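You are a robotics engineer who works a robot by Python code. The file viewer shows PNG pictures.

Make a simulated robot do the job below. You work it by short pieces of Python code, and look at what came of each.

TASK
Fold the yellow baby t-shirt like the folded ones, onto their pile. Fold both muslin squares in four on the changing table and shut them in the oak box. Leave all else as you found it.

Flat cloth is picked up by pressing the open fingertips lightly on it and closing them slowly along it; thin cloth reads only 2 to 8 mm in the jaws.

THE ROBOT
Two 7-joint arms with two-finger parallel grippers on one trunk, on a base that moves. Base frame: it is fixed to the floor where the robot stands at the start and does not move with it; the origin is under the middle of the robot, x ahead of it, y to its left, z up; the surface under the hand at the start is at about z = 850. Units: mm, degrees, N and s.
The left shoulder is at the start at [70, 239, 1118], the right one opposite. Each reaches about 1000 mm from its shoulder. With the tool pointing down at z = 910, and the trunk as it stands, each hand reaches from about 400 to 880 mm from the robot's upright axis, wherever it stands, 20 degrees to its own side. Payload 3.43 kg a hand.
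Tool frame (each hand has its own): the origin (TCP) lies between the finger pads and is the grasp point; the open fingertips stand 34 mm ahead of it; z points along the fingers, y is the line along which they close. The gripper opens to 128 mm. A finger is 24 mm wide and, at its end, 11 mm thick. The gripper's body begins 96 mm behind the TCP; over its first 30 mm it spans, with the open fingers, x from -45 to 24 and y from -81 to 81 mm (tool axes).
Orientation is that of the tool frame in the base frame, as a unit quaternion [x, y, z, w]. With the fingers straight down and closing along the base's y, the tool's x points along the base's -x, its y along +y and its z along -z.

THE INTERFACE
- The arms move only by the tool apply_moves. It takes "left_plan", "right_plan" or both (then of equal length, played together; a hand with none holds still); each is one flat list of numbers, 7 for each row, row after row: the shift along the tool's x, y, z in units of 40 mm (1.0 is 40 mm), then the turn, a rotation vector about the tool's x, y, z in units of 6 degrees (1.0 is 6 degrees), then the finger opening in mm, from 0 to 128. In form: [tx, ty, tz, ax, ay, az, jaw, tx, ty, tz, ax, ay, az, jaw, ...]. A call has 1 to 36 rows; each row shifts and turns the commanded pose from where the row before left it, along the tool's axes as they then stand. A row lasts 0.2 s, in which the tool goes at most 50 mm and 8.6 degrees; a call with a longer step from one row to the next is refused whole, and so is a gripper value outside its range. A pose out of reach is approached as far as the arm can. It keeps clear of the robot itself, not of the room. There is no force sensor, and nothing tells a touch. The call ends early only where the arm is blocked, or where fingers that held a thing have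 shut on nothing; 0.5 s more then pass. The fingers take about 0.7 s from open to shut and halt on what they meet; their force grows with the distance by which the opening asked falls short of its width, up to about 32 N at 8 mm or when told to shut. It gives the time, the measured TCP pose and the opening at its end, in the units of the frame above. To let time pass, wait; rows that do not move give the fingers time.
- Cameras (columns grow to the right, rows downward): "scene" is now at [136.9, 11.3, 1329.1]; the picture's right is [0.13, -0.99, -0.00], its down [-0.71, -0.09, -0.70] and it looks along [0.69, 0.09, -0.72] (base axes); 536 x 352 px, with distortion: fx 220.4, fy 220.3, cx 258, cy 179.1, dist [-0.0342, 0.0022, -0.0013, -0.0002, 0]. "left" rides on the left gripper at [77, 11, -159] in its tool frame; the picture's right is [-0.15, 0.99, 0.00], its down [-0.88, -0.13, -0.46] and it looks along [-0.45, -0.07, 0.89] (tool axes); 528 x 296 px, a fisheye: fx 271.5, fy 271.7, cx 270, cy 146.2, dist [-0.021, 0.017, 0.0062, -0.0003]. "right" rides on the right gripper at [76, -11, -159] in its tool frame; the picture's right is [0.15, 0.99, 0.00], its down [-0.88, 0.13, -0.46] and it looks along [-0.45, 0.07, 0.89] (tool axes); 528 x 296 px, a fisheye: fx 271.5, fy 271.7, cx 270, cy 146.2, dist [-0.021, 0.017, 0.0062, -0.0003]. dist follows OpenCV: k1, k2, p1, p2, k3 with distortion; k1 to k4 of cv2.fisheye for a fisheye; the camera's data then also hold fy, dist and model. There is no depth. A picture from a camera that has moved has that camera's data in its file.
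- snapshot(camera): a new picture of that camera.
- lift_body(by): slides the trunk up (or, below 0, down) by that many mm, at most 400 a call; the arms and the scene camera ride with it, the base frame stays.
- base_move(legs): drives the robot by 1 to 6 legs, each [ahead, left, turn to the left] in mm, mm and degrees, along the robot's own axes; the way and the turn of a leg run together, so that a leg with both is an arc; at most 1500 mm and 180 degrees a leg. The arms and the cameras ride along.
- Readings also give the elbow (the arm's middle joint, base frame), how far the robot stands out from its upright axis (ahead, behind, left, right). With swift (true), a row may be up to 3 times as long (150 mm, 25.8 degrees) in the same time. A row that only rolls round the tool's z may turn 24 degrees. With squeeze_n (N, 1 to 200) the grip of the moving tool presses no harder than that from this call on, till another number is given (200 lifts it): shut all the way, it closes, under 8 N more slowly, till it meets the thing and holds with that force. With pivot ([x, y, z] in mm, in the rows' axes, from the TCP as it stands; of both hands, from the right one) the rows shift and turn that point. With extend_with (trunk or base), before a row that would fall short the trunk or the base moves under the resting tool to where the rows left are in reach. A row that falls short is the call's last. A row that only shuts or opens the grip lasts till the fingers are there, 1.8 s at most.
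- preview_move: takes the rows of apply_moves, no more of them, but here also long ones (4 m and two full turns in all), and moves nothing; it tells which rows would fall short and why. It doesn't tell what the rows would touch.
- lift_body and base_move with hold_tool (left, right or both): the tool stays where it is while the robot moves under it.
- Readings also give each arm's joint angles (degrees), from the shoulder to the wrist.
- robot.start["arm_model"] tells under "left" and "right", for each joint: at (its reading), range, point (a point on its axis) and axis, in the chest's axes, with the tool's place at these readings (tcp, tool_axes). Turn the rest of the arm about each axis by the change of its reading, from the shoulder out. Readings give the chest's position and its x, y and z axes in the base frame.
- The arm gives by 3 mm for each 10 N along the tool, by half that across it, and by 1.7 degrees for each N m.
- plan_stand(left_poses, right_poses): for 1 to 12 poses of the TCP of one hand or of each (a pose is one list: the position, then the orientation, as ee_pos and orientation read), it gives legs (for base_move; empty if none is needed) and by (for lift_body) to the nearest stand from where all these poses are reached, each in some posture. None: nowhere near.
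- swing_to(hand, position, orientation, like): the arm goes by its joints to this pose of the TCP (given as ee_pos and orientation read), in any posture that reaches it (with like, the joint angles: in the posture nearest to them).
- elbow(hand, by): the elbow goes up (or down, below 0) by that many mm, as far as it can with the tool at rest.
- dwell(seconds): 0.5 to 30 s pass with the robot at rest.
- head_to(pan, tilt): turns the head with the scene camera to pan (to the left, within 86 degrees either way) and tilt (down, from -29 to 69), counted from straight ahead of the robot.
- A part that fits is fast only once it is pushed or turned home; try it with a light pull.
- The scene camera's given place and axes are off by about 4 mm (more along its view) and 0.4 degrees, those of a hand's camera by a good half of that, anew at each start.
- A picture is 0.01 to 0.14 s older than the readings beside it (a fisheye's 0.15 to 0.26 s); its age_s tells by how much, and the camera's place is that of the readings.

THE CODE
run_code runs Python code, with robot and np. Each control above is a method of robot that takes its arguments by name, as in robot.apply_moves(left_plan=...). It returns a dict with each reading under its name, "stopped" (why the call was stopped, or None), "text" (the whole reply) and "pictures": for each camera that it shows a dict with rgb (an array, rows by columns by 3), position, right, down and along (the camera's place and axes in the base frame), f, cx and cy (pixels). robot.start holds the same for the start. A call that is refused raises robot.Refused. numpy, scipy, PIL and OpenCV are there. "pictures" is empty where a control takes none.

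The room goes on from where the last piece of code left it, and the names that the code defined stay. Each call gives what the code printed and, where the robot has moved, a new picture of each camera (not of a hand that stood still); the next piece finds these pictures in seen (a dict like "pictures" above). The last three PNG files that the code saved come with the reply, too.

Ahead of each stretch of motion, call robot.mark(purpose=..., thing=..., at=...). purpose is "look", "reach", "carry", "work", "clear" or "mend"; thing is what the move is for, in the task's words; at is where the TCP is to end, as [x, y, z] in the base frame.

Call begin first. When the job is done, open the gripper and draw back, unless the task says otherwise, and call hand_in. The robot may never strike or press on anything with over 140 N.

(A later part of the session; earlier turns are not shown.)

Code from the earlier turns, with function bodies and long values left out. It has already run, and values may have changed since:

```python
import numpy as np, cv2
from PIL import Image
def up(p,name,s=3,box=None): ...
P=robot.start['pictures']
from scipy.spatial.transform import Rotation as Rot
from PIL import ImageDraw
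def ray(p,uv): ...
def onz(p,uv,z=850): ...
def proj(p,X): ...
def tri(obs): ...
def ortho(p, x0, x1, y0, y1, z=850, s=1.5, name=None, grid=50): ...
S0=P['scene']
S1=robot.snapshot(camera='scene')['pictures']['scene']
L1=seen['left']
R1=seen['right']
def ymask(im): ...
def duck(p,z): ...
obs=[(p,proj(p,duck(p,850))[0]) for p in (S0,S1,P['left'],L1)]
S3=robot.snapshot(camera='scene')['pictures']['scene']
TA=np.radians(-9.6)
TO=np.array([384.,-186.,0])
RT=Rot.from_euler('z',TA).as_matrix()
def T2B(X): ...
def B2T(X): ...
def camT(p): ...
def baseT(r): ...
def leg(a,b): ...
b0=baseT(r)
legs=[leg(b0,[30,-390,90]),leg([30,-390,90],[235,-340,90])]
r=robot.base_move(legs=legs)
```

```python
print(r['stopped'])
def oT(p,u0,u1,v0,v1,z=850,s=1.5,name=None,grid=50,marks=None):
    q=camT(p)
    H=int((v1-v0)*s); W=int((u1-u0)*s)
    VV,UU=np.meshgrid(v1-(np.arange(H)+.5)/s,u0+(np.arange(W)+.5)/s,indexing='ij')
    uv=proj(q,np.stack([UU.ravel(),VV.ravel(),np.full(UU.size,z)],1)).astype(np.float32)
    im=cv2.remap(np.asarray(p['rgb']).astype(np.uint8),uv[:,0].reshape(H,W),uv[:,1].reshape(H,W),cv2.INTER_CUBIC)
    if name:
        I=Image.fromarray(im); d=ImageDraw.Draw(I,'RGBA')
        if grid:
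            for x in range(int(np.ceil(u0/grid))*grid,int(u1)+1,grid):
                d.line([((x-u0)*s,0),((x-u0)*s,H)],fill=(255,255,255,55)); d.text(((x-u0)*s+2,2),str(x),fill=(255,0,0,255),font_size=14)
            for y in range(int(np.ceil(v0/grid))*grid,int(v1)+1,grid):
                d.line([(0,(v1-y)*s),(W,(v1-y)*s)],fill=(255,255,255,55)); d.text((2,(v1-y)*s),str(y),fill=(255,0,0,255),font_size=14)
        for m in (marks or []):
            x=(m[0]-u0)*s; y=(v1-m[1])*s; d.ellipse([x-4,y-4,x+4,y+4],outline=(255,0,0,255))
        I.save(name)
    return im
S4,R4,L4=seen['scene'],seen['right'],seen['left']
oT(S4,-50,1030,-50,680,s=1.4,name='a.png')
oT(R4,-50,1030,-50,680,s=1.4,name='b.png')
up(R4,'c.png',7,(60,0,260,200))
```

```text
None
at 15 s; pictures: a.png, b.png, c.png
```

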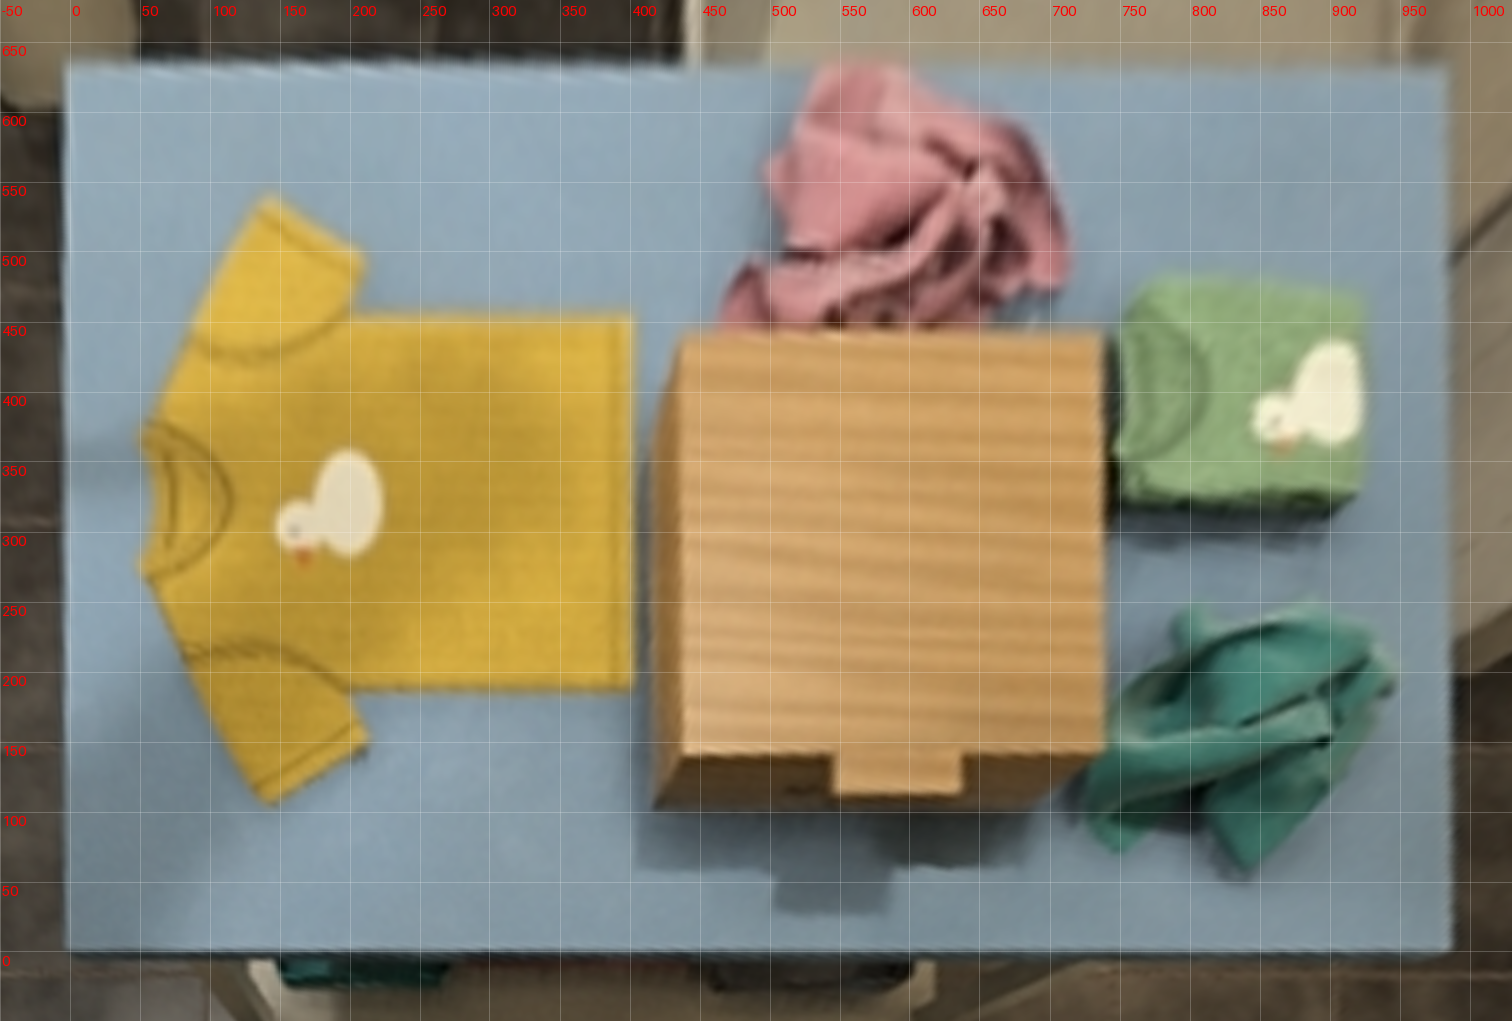

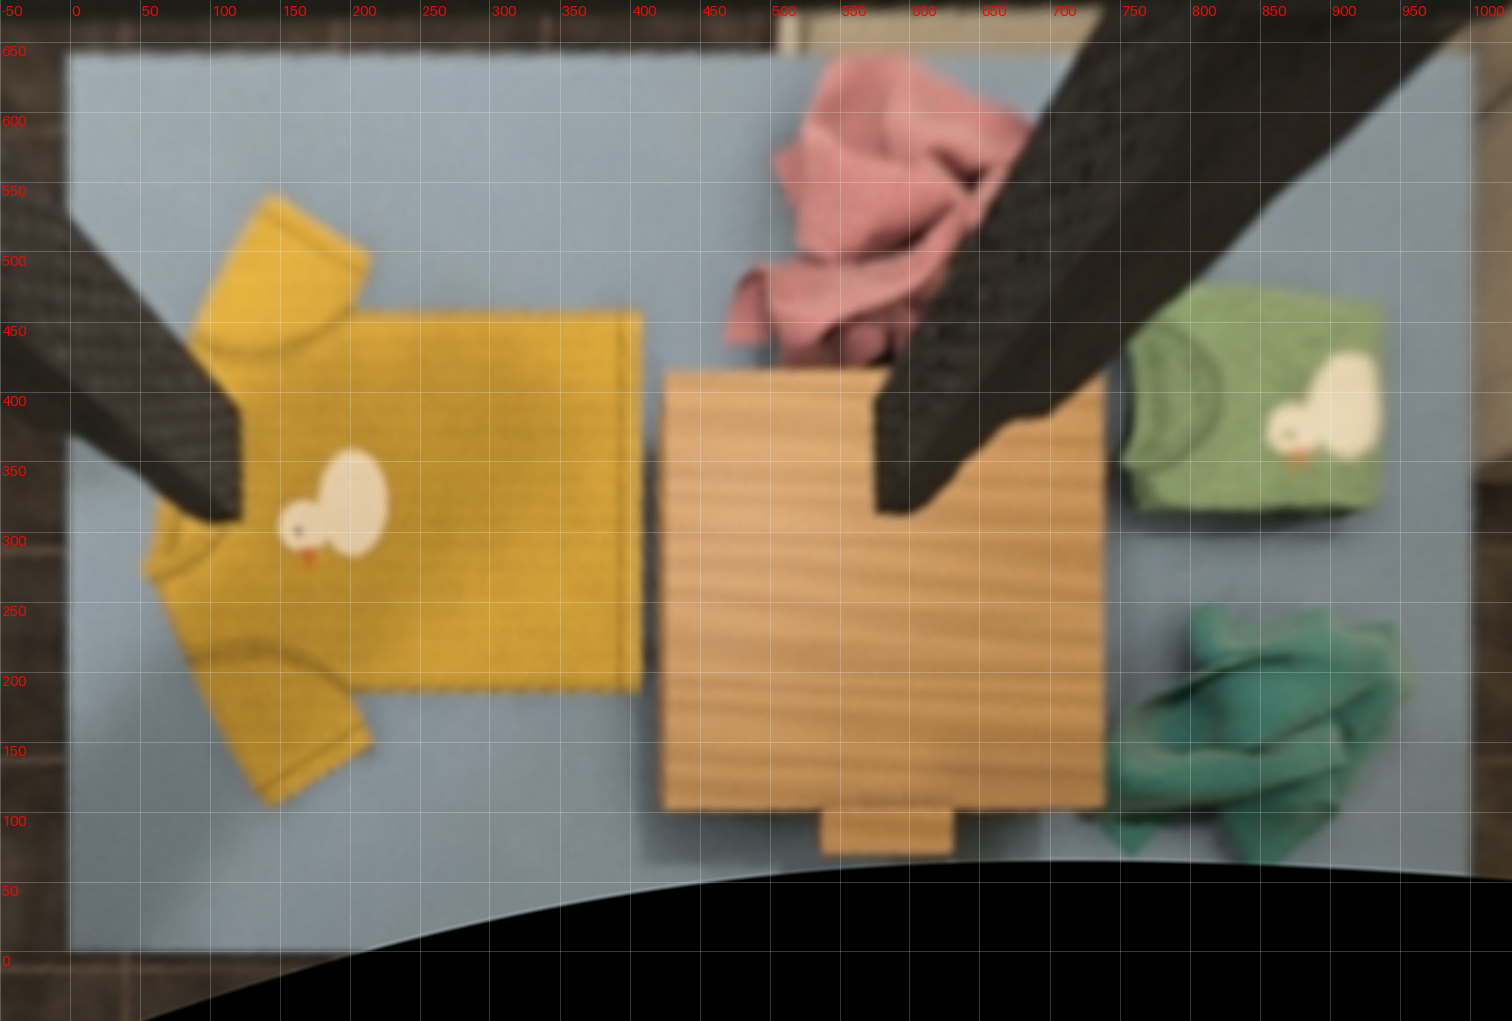

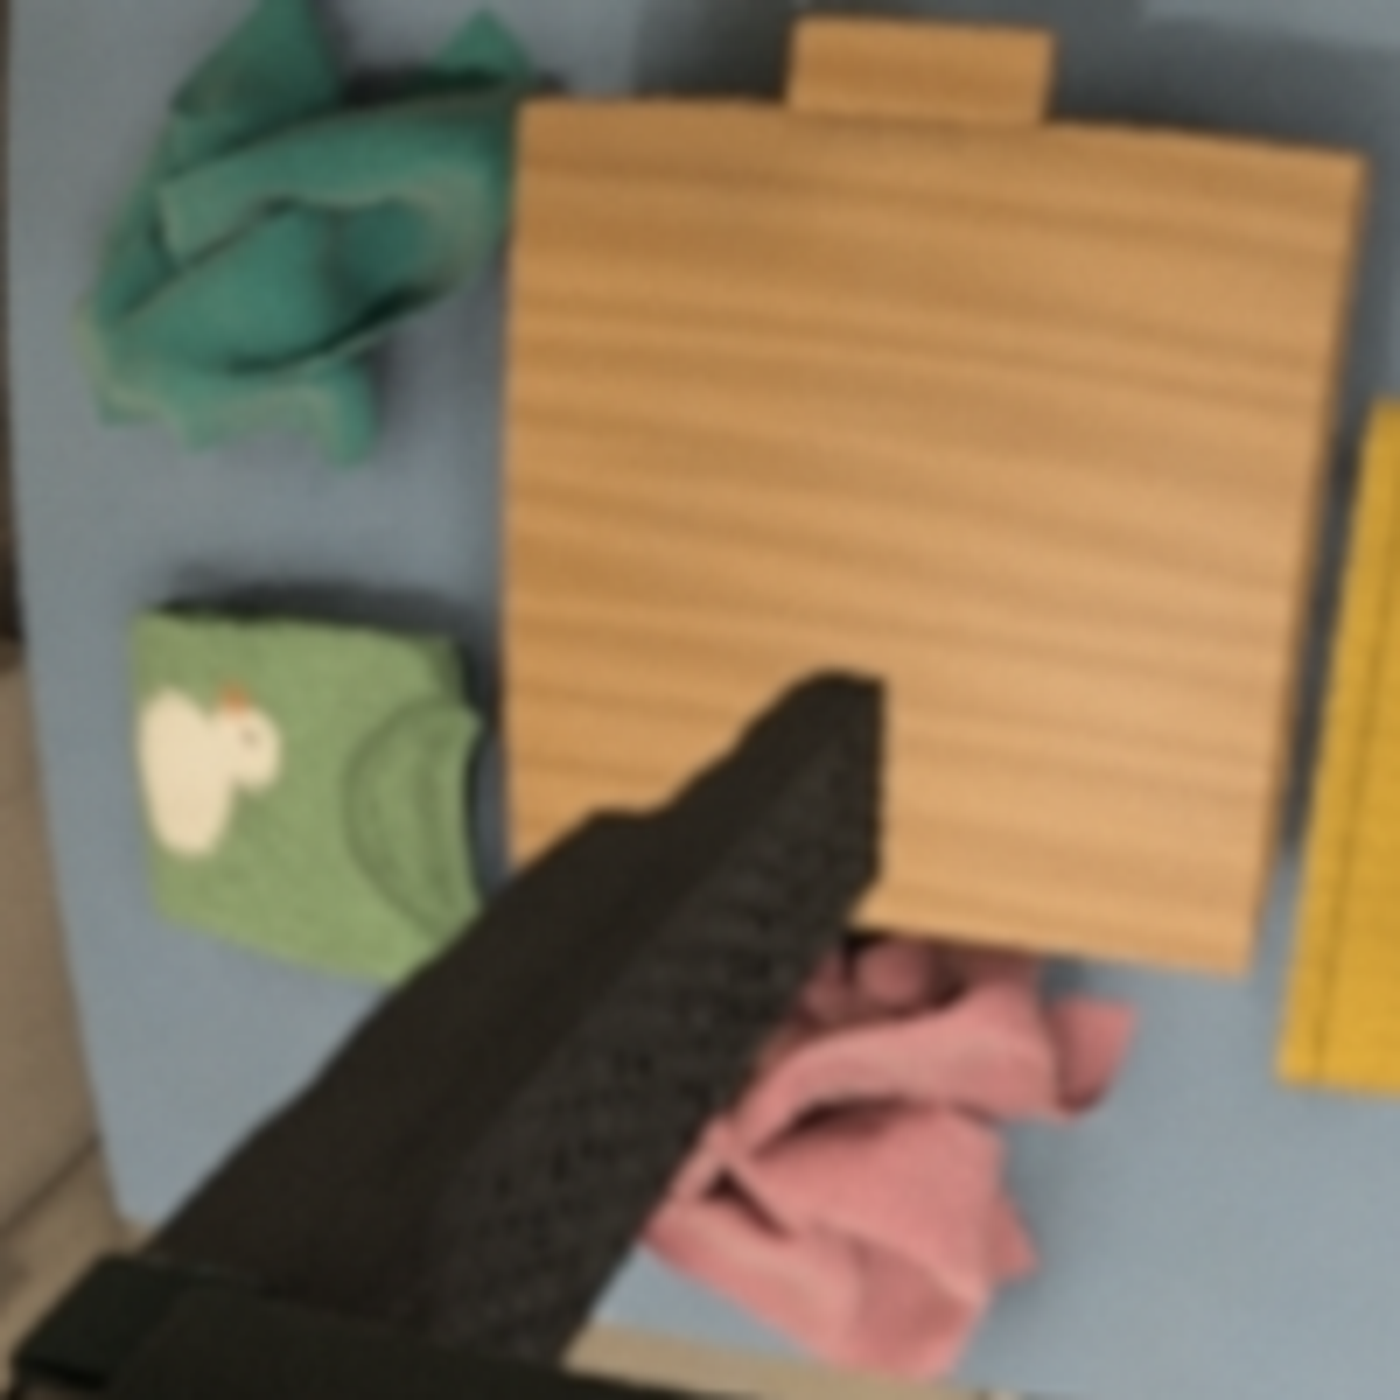

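```python
from scipy.spatial.transform import Slerp, RotationSpline
from scipy.interpolate import PchipInterpolator, CubicSpline
last=r
def meas(h,r=None):
    r=r or last
    return B2T(r[h+'_ee_pos']), Rot.from_matrix(RT.T@Rot.from_quat(r[h+'_orientation']).as_matrix())
R0=Rot.from_matrix(np.array([[0,-1,0],[-1,0,0],[0,0,-1]],float).T)
def ori(yaw=0,lu=0,lv=0):
    # yaw about vertical (ccw from above); then the hand's top leans by lu toward +u and lv toward +v
    a=np.array([-lv,lu,0.],float)
    return Rot.from_rotvec(np.radians(a))*Rot.from_euler('z',yaw,degrees=True)*R0
TIP=34.
def tcp(tip,R): return np.array(tip,float)-R.apply([0,0,TIP])
def tipof(p,R): return np.array(p,float)+R.apply([0,0,TIP])
cmd={}
def sync(hs=('left','right'),jaw=True):
    for h in hs:
        p,R=meas(h); j=cmd[h][2] if h in cmd else 128.
        cmd[h]=(p,R,j)
sync()
def rows_from(h,poses):
    p,R,_=cmd[h]; out=[]
    for q,Q,j in poses:
        t=R.inv().apply(q-p)/40; a=np.degrees((R.inv()*Q).as_rotvec())/6
        out+= [*map(float,t),*map(float,a),float(np.clip(j,0,128))]; p,R=q,Q
    return out
def path(h,wps,ease=True):
    # wps: (rows, fingertip point or None, R or None, jaw or None); smooth through them
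    p,R,j=cmd[h]; ts=[0]; ps=[tipof(p,R)]; Rs=[R]; js=[j]
    for n,q,Q,jj in wps:
        ts.append(ts[-1]+n); ps.append(ps[-1] if q is None else np.array(q,float)); Rs.append(Rs[-1] if Q is None else Q); js.append(js[-1] if jj is None else jj)
    ts=np.array(ts,float); ps=np.array(ps); T=np.arange(1,int(ts[-1])+1)
    if ease:
        f=PchipInterpolator(np.r_[-1,ts,ts[-1]+1],np.vstack([ps[0],ps,ps[-1]]))
        Pp=f(T)
        if len(wps)==1:
            s=T/ts[-1]; Pp=0.6*Pp+0.4*(ps[0]+s[:,None]*(ps[1]-ps[0]))
    else: Pp=np.stack([np.interp(T,ts,ps[:,k]) for k in range(3)],1)
    RR=Slerp(ts,Rot.concatenate(Rs))(T); J=np.interp(T,ts,js)
    return [(tcp(Pp[i],RR[i]),RR[i],J[i]) for i in range(len(T))]
def steps(rows):
    a=np.array(rows).reshape(-1,7); return round(np.linalg.norm(a[:,:3],axis=1).max()*40,1),round(np.linalg.norm(a[:,3:6],axis=1).max()*6,1),len(a)
def status(r=None):
    r=r or last
    for h in('left','right'):
        p,R=meas(h,r); c=cmd[h]
        print(h,'tip',tipof(p,R).round(1),'err',(p-c[0]).round(1),'deg',round(np.degrees((R.inv()*c[1]).magnitude()),1),'gap',r[h+'_finger_gap'],'j',np.round(r[h+'_joint angles']).astype(int).tolist())
    print('t',r['t'],'stopped',r['stopped'],'chest z',r['chest position'][2],'base',baseT(r).round(1))
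def go(L=None,R=None,ease=True,dry=False,quiet=False,**kw):
    global last
    pl={}; ps={}
    for h,w in(('left',L),('right',R)):
        if w is not None:
            ps[h]=path(h,w,ease); pl[h+'_plan']=rows_from(h,ps[h])
    if dry:
        print({k:steps(v) for k,v in pl.items()}); r=robot.preview_move(**pl); print(r['text']); return r
    r=robot.apply_moves(**pl,**kw); last=r
    for h in ps: cmd[h]=ps[h][-1]
    if not quiet or r['stopped']: status(r)
    extra=[l for l in r['text'].split('\n') if not l.startswith(('t:','left_','right_','trunk travel','robot x','stands out','chest','head pan'))]
    if extra: print(extra)
    return r
def mark(purpose,thing,tip): robot.mark(purpose=purpose,thing=thing,at=[float(x) for x in T2B(np.array(tip,float)+[0,0,TIP])])
status()
for yl,yr in((-90,90),(90,-90)):
    go(L=[(16,[92,245,880],ori(yl),44)],R=[(16,[388,245,880],ori(yr),44)],dry=True)
print(ori(-90).apply([1,0,0]))
```

```text
left tip [ -87.4  327.9 1296.1] err [0. 0. 0.] deg 0.0 gap 128.0 j [109, 43, -98, 82, 103, -97, 39]
right tip [ 378.1  163.  1320.4] err [0. 0. 0.] deg 0.0 gap 128.0 j [109, 36, -86, 115, -70, 97, -99]
t 15.4 stopped None chest z 1417.3 base [ 245.3 -339.2   91.2]
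{'left_plan': (np.float64(37.3), np.float64(5.7), 16), 'right_plan': (np.float64(36.3), np.float64(5.6), 16)}
right hand would fall short: row 13, 14, 15, 16 (row 13: joint 7 at its end (1 is at the shoulder); short by 24.0 mm and 5.0 degrees; another posture of the arm reaches the last pose; with extend_with the robot looks for a place from which the rows are in reach)
{'left_plan': (np.float64(37.3), np.float64(5.6), 16), 'right_plan': (np.float64(36.3), np.float64(5.7), 16)}
every row is in reach
[-1.00000000e+00 -2.22044605e-16  0.00000000e+00]
at 15 s; pictures: scene
```

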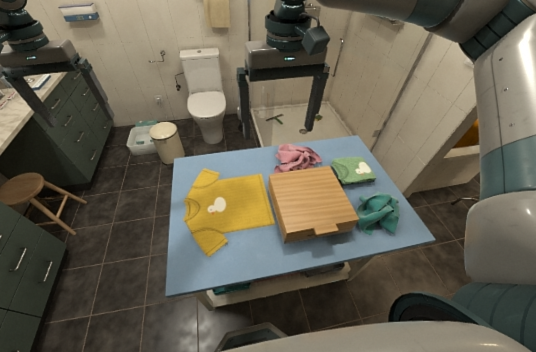

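```python
mark("reach","yellow baby t-shirt",[92,245,853])
last=robot.lift_body(by=-130); sync()
Rv=ori(-90)
r=go(L=[(8,[70,255,960],ori(-80),56),(4,[92,245,868],Rv,46)],R=[(8,[384,232,990],ori(-80),56),(4,[386,245,868],Rv,46)])
def snap(c): return robot.snapshot(camera=c)['pictures'][c]
def draw(p,pts,name,s=3,box=None):
    im=Image.fromarray(np.asarray(p['rgb']).astype(np.uint8)); box=box or (0,0,im.width,im.height)
    im=im.crop(box); im=im.resize((int(im.width*s),int(im.height*s)),Image.LANCZOS); d=ImageDraw.Draw(im)
    if len(pts):
        for q in proj(camT(p),pts):
            x=(q[0]+.5-box[0])*s; y=(q[1]+.5-box[1])*s; d.ellipse([x-3,y-3,x+3,y+3],outline=(255,0,0))
    im.save(name)
def fing(h,z=None):
    p,R=meas(h); g=last[h+'_finger_gap']/2
    X=np.array([p+R.apply([a,b,TIP]) for a in(-12,12) for b in(-g-11,-g,g,g+11)])
    if z is not None: X[:,2]=z
    return X
draw(snap('left'),np.r_[fing('left'),fing('left',852)],'a.png',2.5)
draw(snap('right'),np.r_[fing('right'),fing('right',852)],'b.png',2.5)
```

```text
Traceback (most recent call last):
  File "code12", line 5, in <module>
    r=go(L=[(8,[70,255,960],ori(-80),56),(4,[92,245,868],Rv,46)],R=[(8,[384,232,990],ori(-80),56),(4,[386,245,868],Rv,46)])
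  File "code11", line 58, in go
    r=robot.apply_moves(**pl,**kw); last=r
Refused: row 1 steps farther than a row can; nothing moved
at 18 s; pictures: scene, right, left
```

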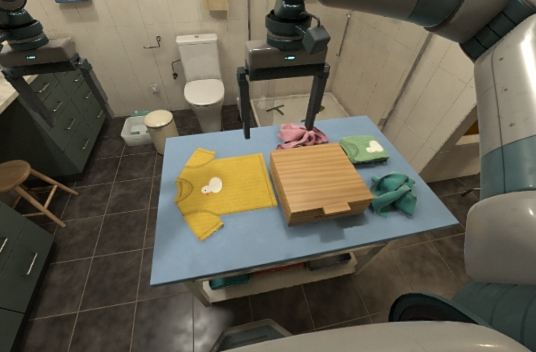

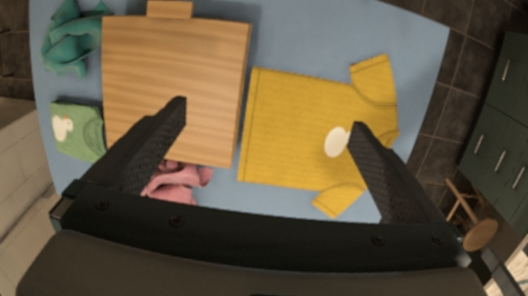

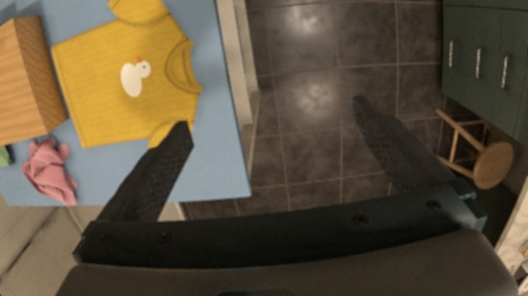

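```python
S5,R5,L5=seen['scene'],seen['right'],seen['left']
def go(L=None,R=None,ease=True,dry=False,quiet=False,**kw):
    global last
    k=1.0
    while True:
        pl={}; ps={}
        for h,w in(('left',L),('right',R)):
            if w is not None:
                ww=[(int(round(n*k)),*rest) for n,*rest in w]
                ps[h]=path(h,ww,ease)
        n=max(len(v) for v in ps.values())
        for h in ps:
            ps[h]=ps[h]+[ps[h][-1]]*(n-len(ps[h])); pl[h+'_plan']=rows_from(h,ps[h])
        st=[steps(v) for v in pl.values()]
        lim=(149,25.5) if kw.get('swift') else (49.5,8.5)
        if all(s[0]<=lim[0] and s[1]<=lim[1] for s in st): break
        k*=1.06
    if dry:
        print(st,k); r=robot.preview_move(**{a:b[:36*7] for a,b in pl.items()}); print(r['text']); return r
    for i in range(0,n,36):
        r=robot.apply_moves(**{a:b[i*7:(i+36)*7] for a,b in pl.items()},**kw); last=r
        if r['stopped']: break
    for h in ps: cmd[h]=ps[h][-1]
    if not quiet or r['stopped']: status(r)
    extra=[l for l in r['text'].split('\n') if not l.startswith(('t:','left_','right_','trunk travel','robot x','stands out','chest','head pan'))]
    if extra: print(extra)
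    return r
def snap(c): return robot.snapshot(camera=c)['pictures'][c]
def draw(p,pts,name,s=3,box=None):
    im=Image.fromarray(np.asarray(p['rgb']).astype(np.uint8)); box=box or (0,0,im.width,im.height)
    im=im.crop(box); im=im.resize((int(im.width*s),int(im.height*s)),Image.LANCZOS); d=ImageDraw.Draw(im)
    if len(pts):
        for q in proj(camT(p),pts):
            x=(q[0]+.5-box[0])*s; y=(q[1]+.5-box[1])*s; d.ellipse([x-3,y-3,x+3,y+3],outline=(255,0,0))
    im.save(name)
def fing(h,z=None):
    p,R=meas(h); g=last[h+'_finger_gap']/2
    X=np.array([p+R.apply([a,b,TIP]) for a in(-12,12) for b in(-g-11,-g,g,g+11)])
    if z is not None: X[:,2]=z
    return X
r=go(L=[(10,[70,255,940],ori(-82),56),(3,[92,245,868],Rv,46)],R=[(10,[384,236,970],ori(-82),56),(3,[386,245,868],Rv,46)])
draw(snap('left'),np.r_[fing('left'),fing('left',852)],'a.png',2.5)
draw(snap('right'),np.r_[fing('right'),fing('right',852)],'b.png',2.5)
```

```text
left tip [ 91.9 245.6 866.7] err [ 0.   0.7 -1.3] deg 0.3 gap 45.9 j [84, 32, -104, 100, 81, -74, -20]
right tip [386.2 244.4 867.8] err [-0.  -0.7 -0.2] deg 0.4 gap 45.9 j [85, 32, -106, 102, -99, 73, -18]
t 21.5 stopped None chest z 1285.9 base [ 245.2 -339.3   91.2]
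["left joints allow a turn about the tool's z of: [150.0, -190.0]", "right joints allow a turn about the tool's z of: [190.0, -150.0]"]
at 21 s; pictures: scene, right, left, a.png, b.png
```

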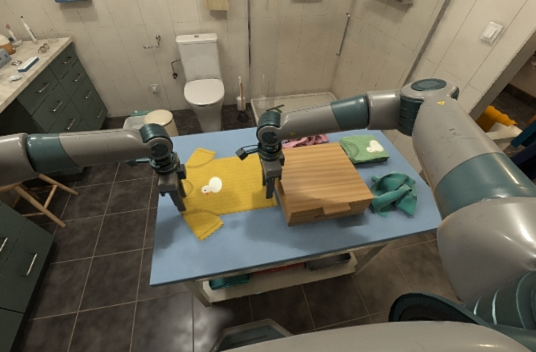

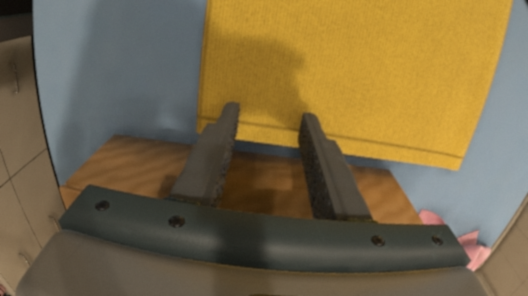

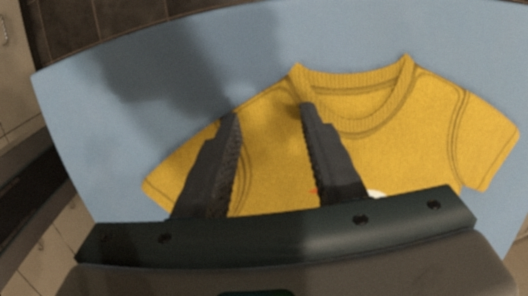

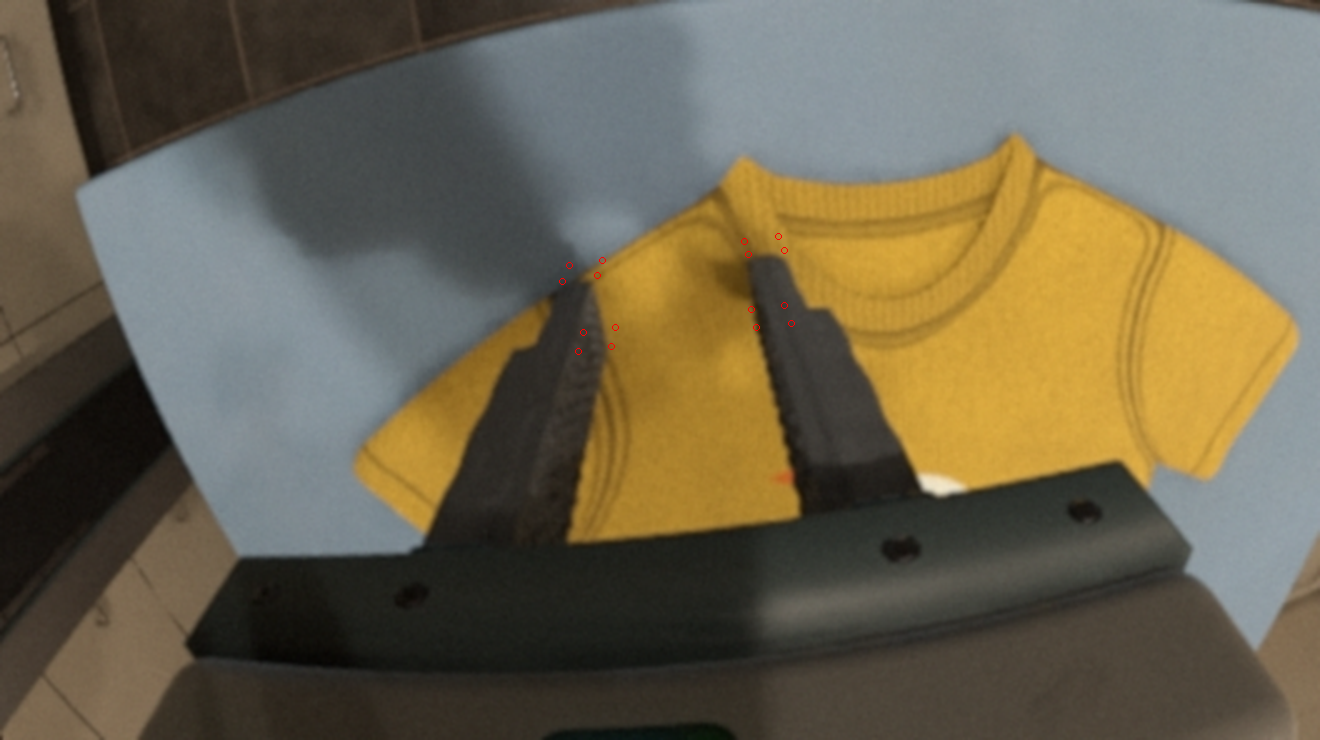

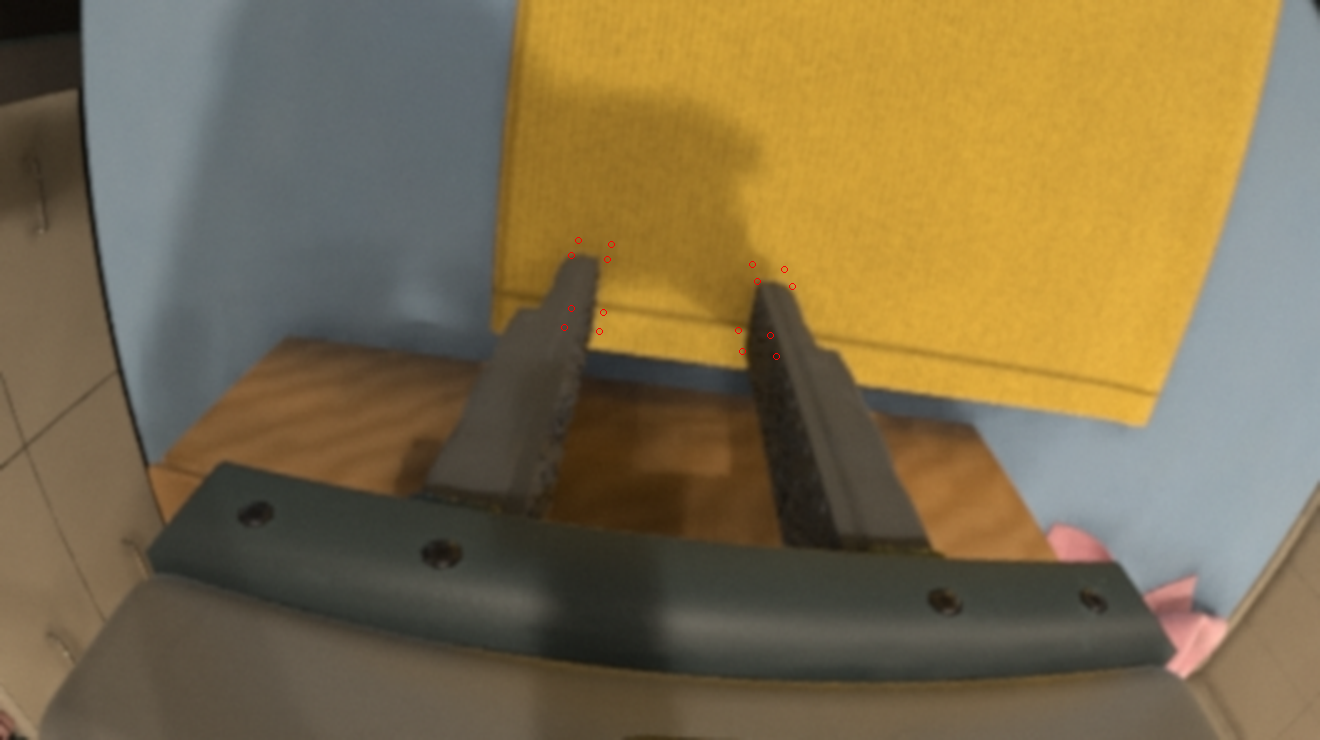

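```python
r=go(L=[(3,[95,244.5,851],None,None)],R=[(3,[390,245,851],None,None)])
draw(snap('left'),fing('left'),'a.png',5,(170,50,390,180))
draw(snap('right'),fing('right'),'b.png',5,(170,50,390,180))
```

```text
left tip [ 95.  245.4 851.9] err [0.1 0.9 0.9] deg 0.1 gap 45.9 j [82, 31, -104, 99, 80, -73, -20]
right tip [389.5 244.7 853. ] err [-0.6 -0.4  2. ] deg 0.4 gap 45.9 j [84, 32, -107, 101, -100, 72, -18]
t 22.4 stopped None chest z 1286.2 base [ 245.2 -339.3   91.2]
["left joints allow a turn about the tool's z of: [150.0, -200.0]", "right joints allow a turn about the tool's z of: [190.0, -150.0]"]
at 22 s; pictures: scene, right, left, a.png, b.png
```

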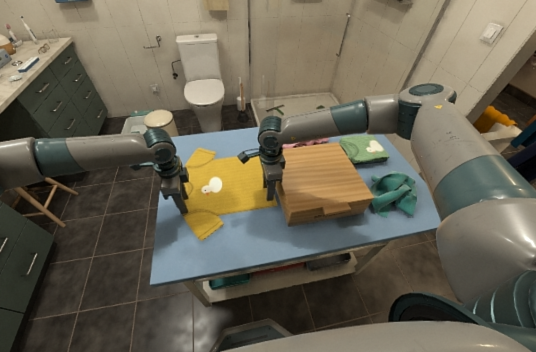

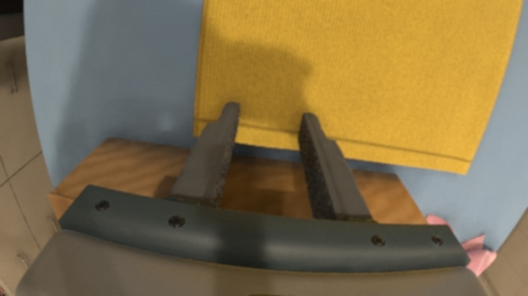

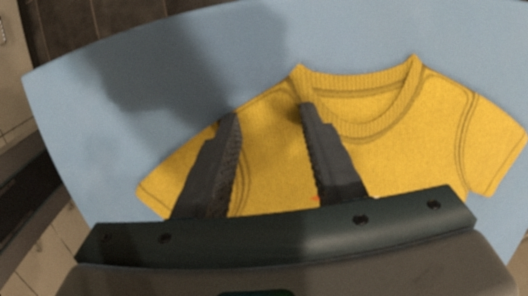

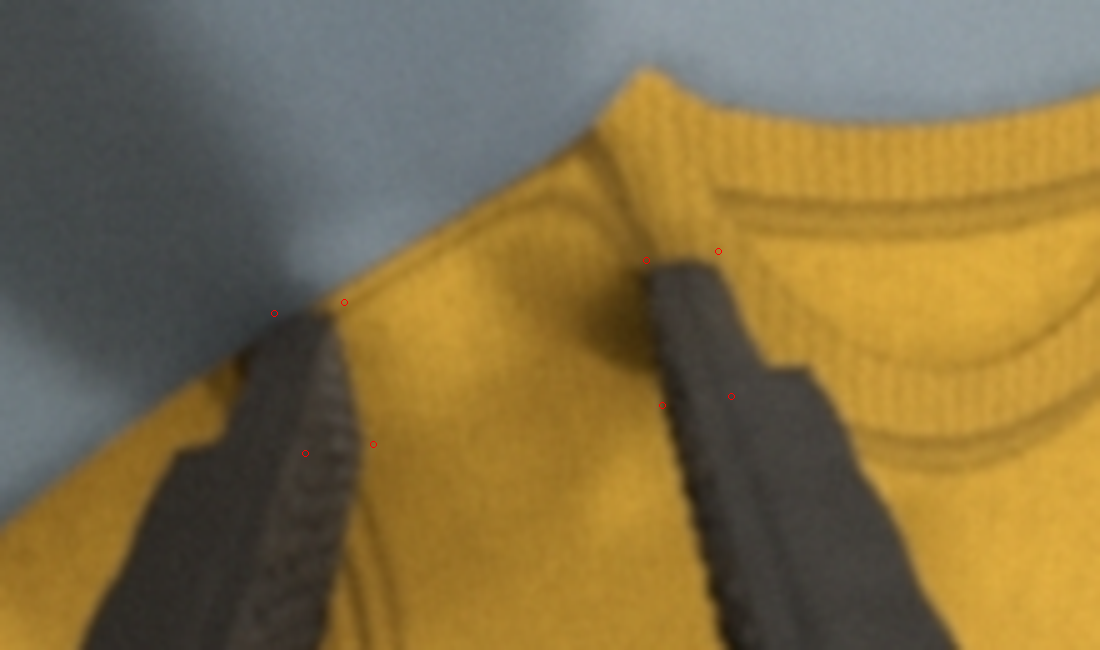

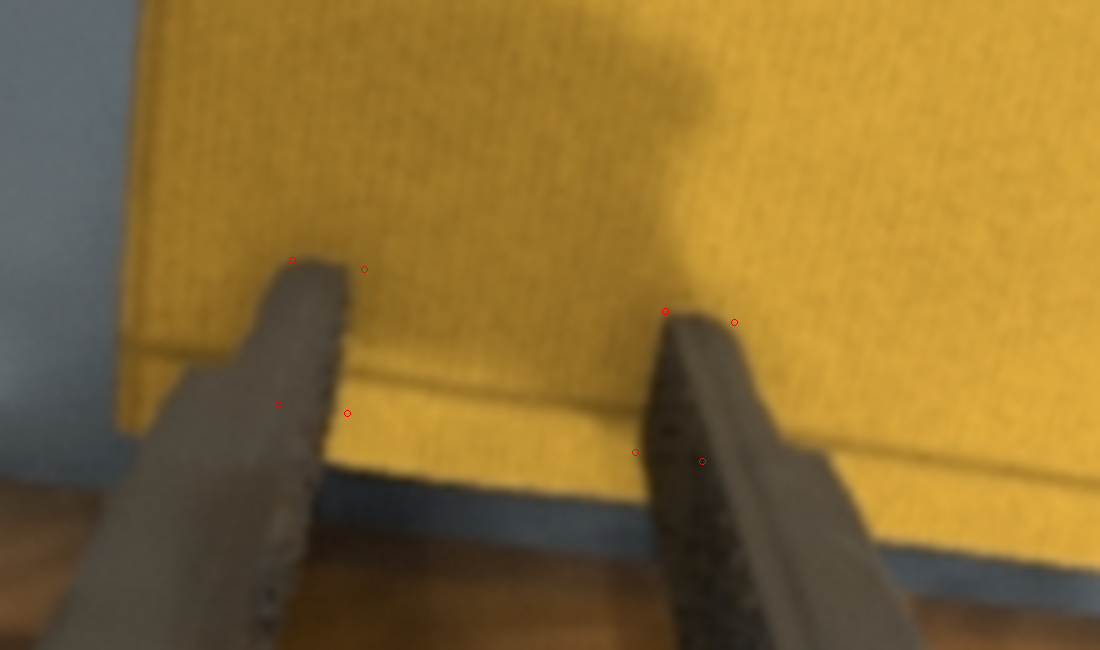

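```python
r=go(L=[(8,None,None,0),(2,None,None,0)],R=[(8,None,None,0),(2,None,None,0)])
up(snap('left'),'a.png',2.5); up(snap('right'),'b.png',2.5)
```

```text
left tip [ 95.8 246.1 852. ] err [0.8 1.6 1. ] deg 0.0 gap 4.1 j [82, 31, -104, 99, 80, -73, -20]
right tip [390.  245.  853.1] err [-0.1 -0.1  2.1] deg 0.4 gap 5.5 j [84, 32, -107, 101, -100, 72, -18]
t 30.8 stopped None chest z 1286.0 base [ 245.2 -339.3   91.2]
["left joints allow a turn about the tool's z of: [150.0, -200.0]", "right joints allow a turn about the tool's z of: [190.0, -150.0]"]
at 31 s; pictures: scene, right, left, a.png, b.png
```

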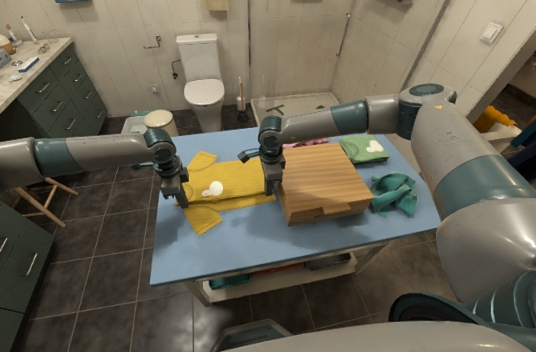

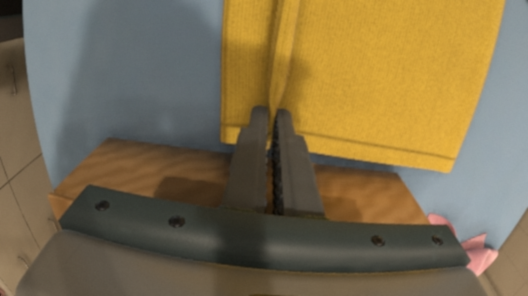

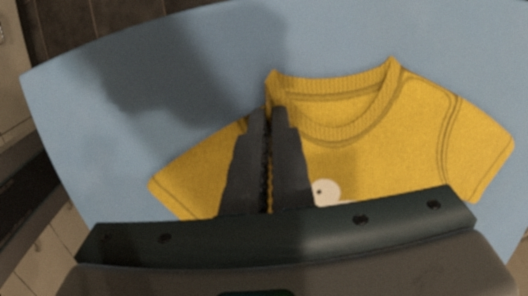

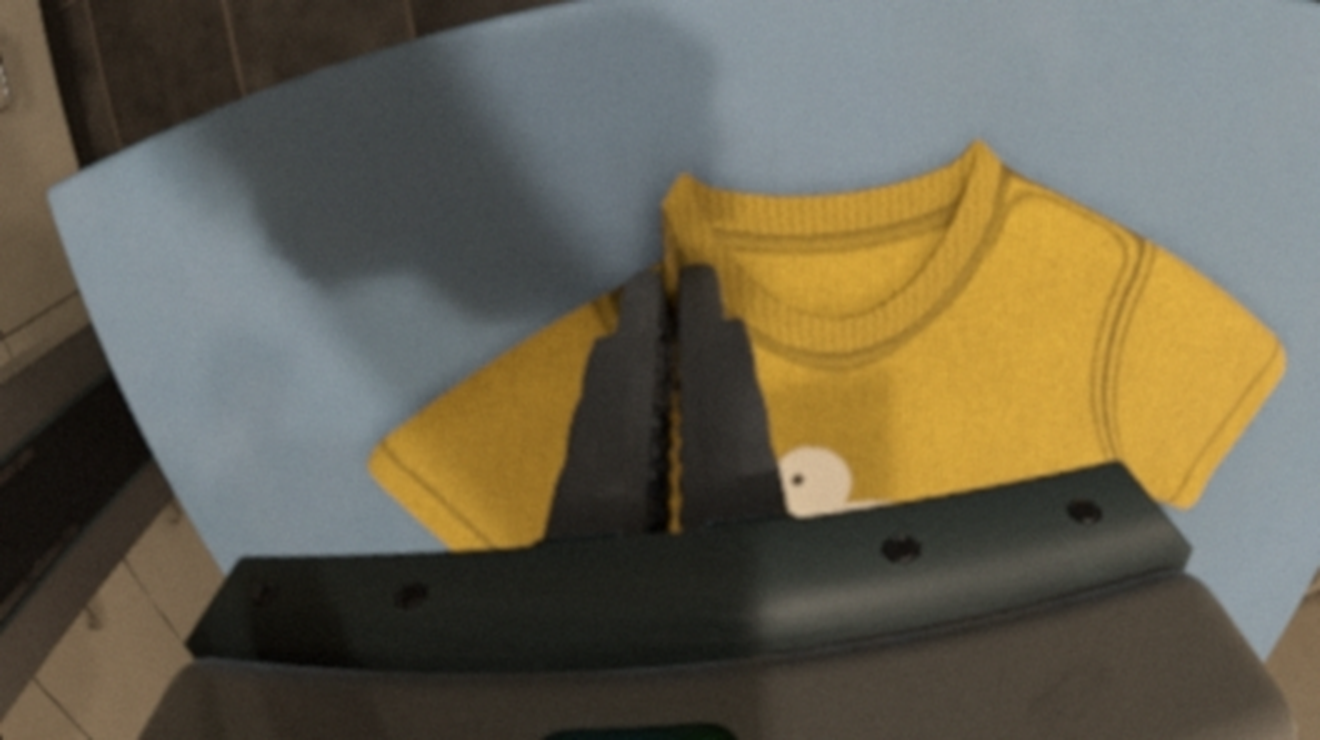

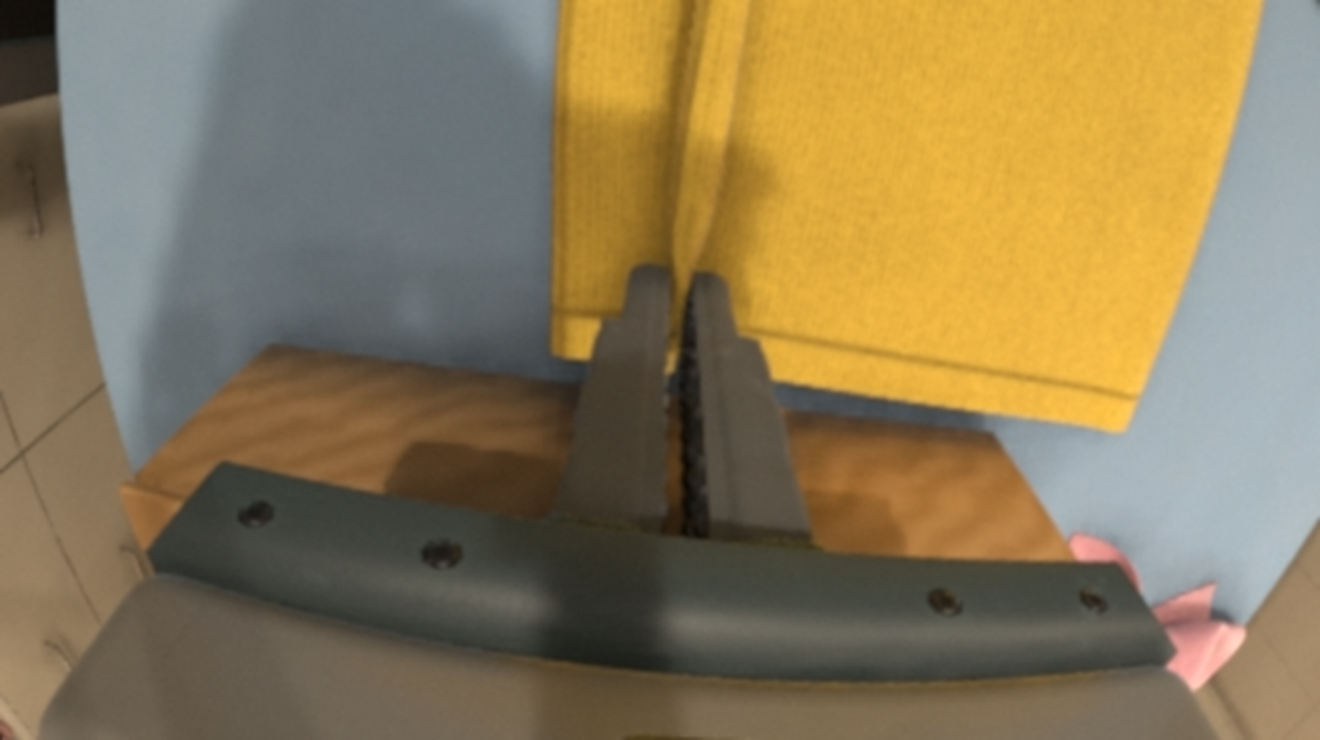

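```python
mark("work","yellow baby t-shirt",[75,110,1150])
W=lambda u:[(3,[u-8,240,900],None,None),(6,[u-20,170,1060],None,None),(5,[u-20,110,1150],None,None)]
go(L=W(94),R=W(391),dry=True)
r=go(L=W(94),R=W(391))
up(snap('scene'),'a.png',4,(80,40,400,300)); up(snap('left'),'b.png',2); up(snap('right'),'c.png',2)
```

```text
[(np.float64(32.9), np.float64(0.0), 14), (np.float64(32.9), np.float64(0.0), 14)] 1.0
every row is in reach
left tip [  75.   110.2 1148.9] err [ 1.   0.2 -1.1] deg 0.1 gap 4.1 j [109, 41, -90, 127, 109, -92, -5]
right tip [ 371.1  109.9 1148.9] err [ 0.1 -0.2 -1.1] deg 0.3 gap 3.7 j [111, 37, -91, 126, -70, 89, 0]
t 34.7 stopped None chest z 1287.0 base [ 245.2 -339.3   91.2]
["left joints allow a turn about the tool's z of: [170.0, -200.0]", "right joints allow a turn about the tool's z of: [200.0, -180.0]"]
at 36 s; pictures: scene, right, left, a.png, b.png, c.png
```

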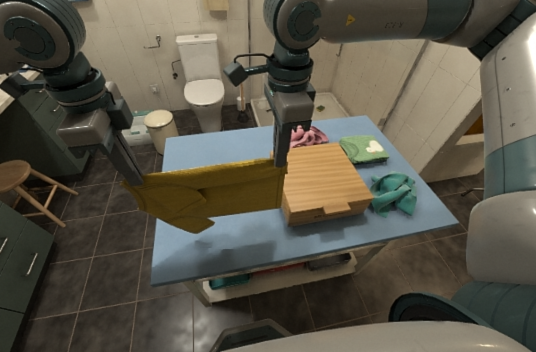

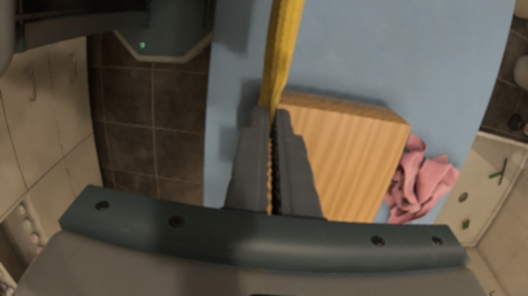

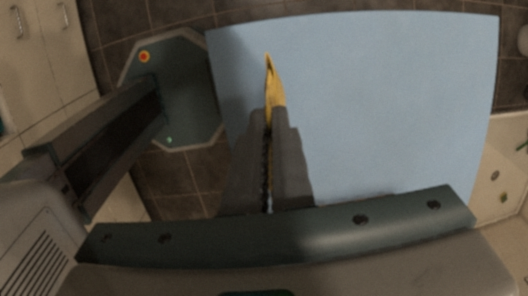

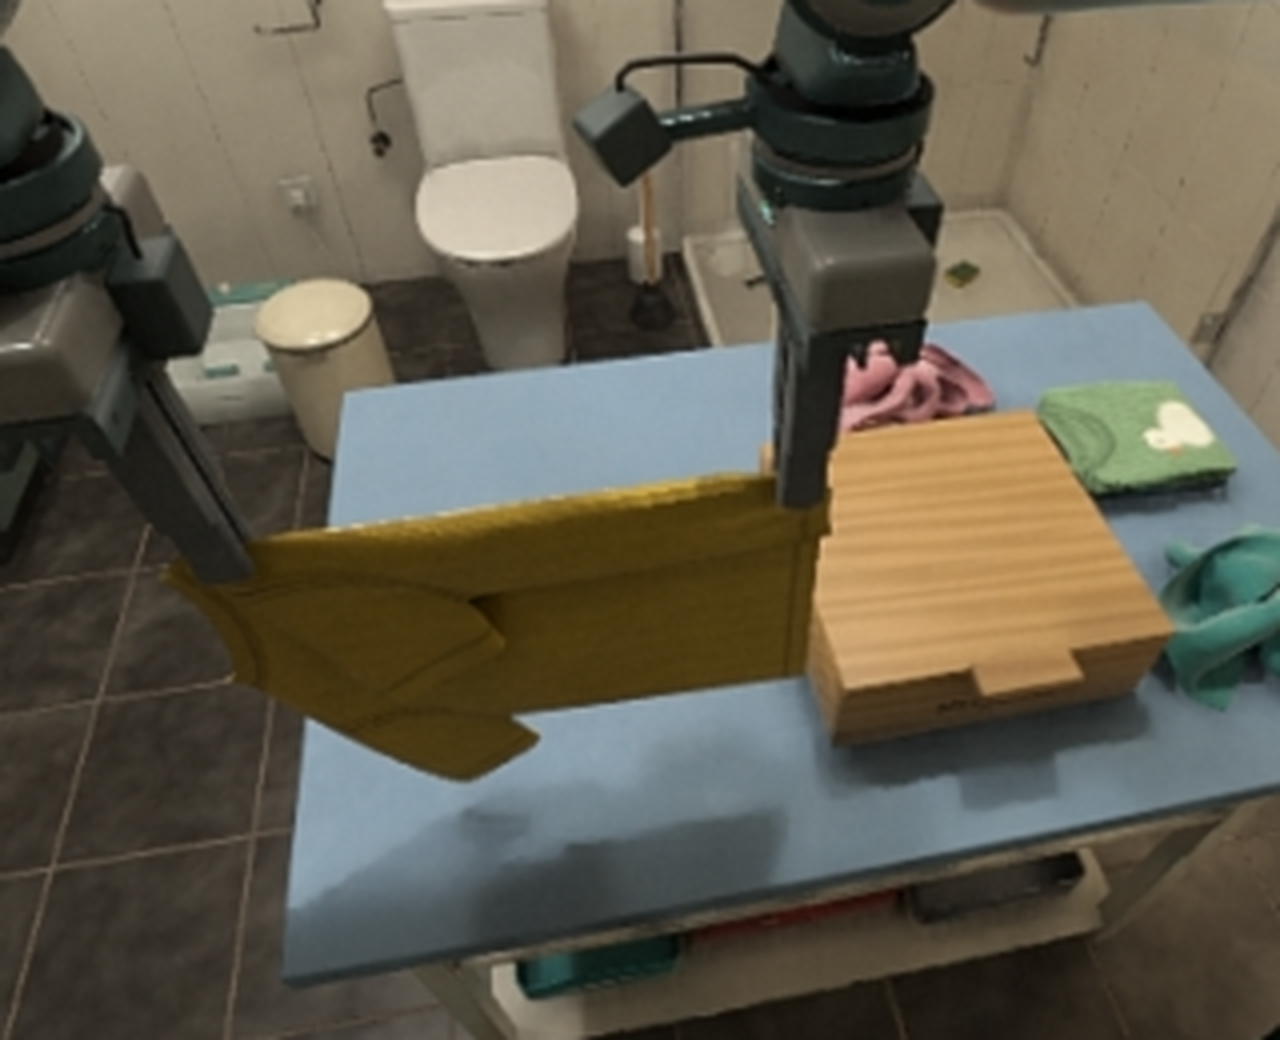

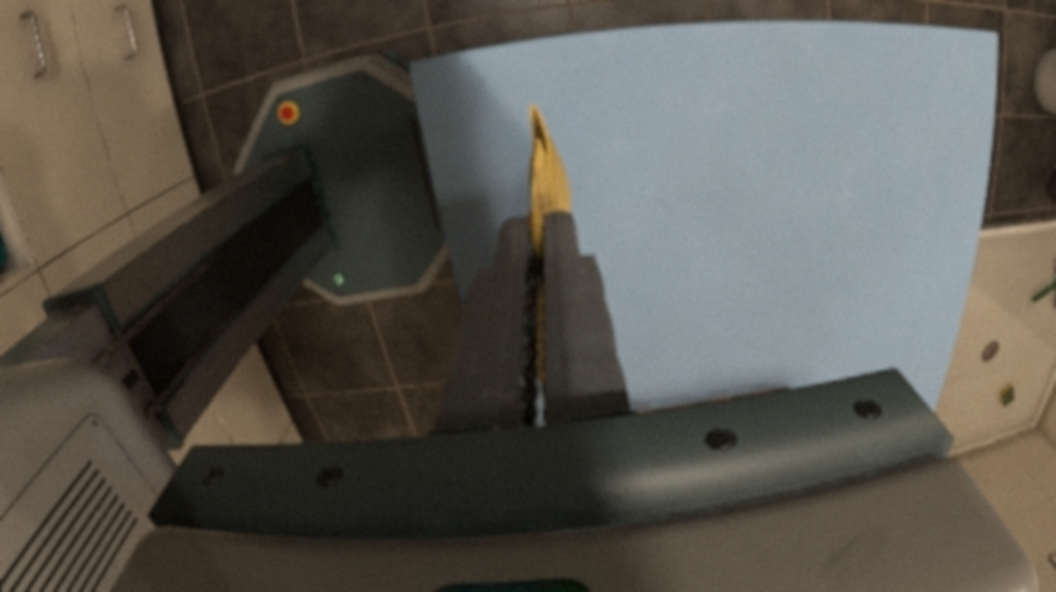

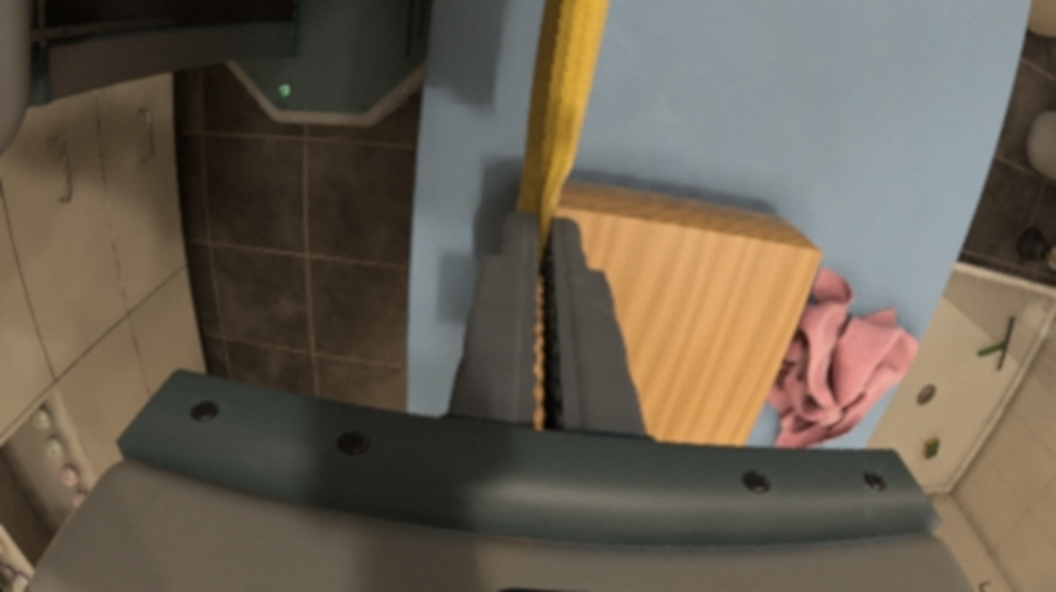

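```python
mark("work","yellow baby t-shirt",[72,430,860])
W=lambda u:[(3,[u,145,1122],None,None),(10,[u,385,895],None,None),(4,[u,430,861],None,None)]
go(L=W(72),R=W(369),dry=True)
r=go(L=W(72),R=W(369))
s=snap('scene'); up(s,'a.png',4,(80,40,400,300)); oT(s,-50,500,0,600,s=2,name='b.png')
```

```text
[(np.float64(39.9), np.float64(0.0), 17), (np.float64(39.9), np.float64(0.0), 17)] 1.0
every row is in reach
left tip [ 72.4 430.5 859.9] err [ 0.4  0.6 -1.1] deg 0.1 gap 4.1 j [81, 16, -99, 51, 90, -76, -55]
right tip [369.1 429.8 860.9] err [-0.  -0.2 -0.1] deg 0.3 gap 3.7 j [82, 14, -101, 52, -88, 75, -50]
t 40.5 stopped None chest z 1286.5 base [ 245.2 -339.3   91.2]
["left joints allow a turn about the tool's z of: [110.0, -230.0]", "right joints allow a turn about the tool's z of: [220.0, -120.0]"]
at 41 s; pictures: scene, right, left, a.png, b.png
```

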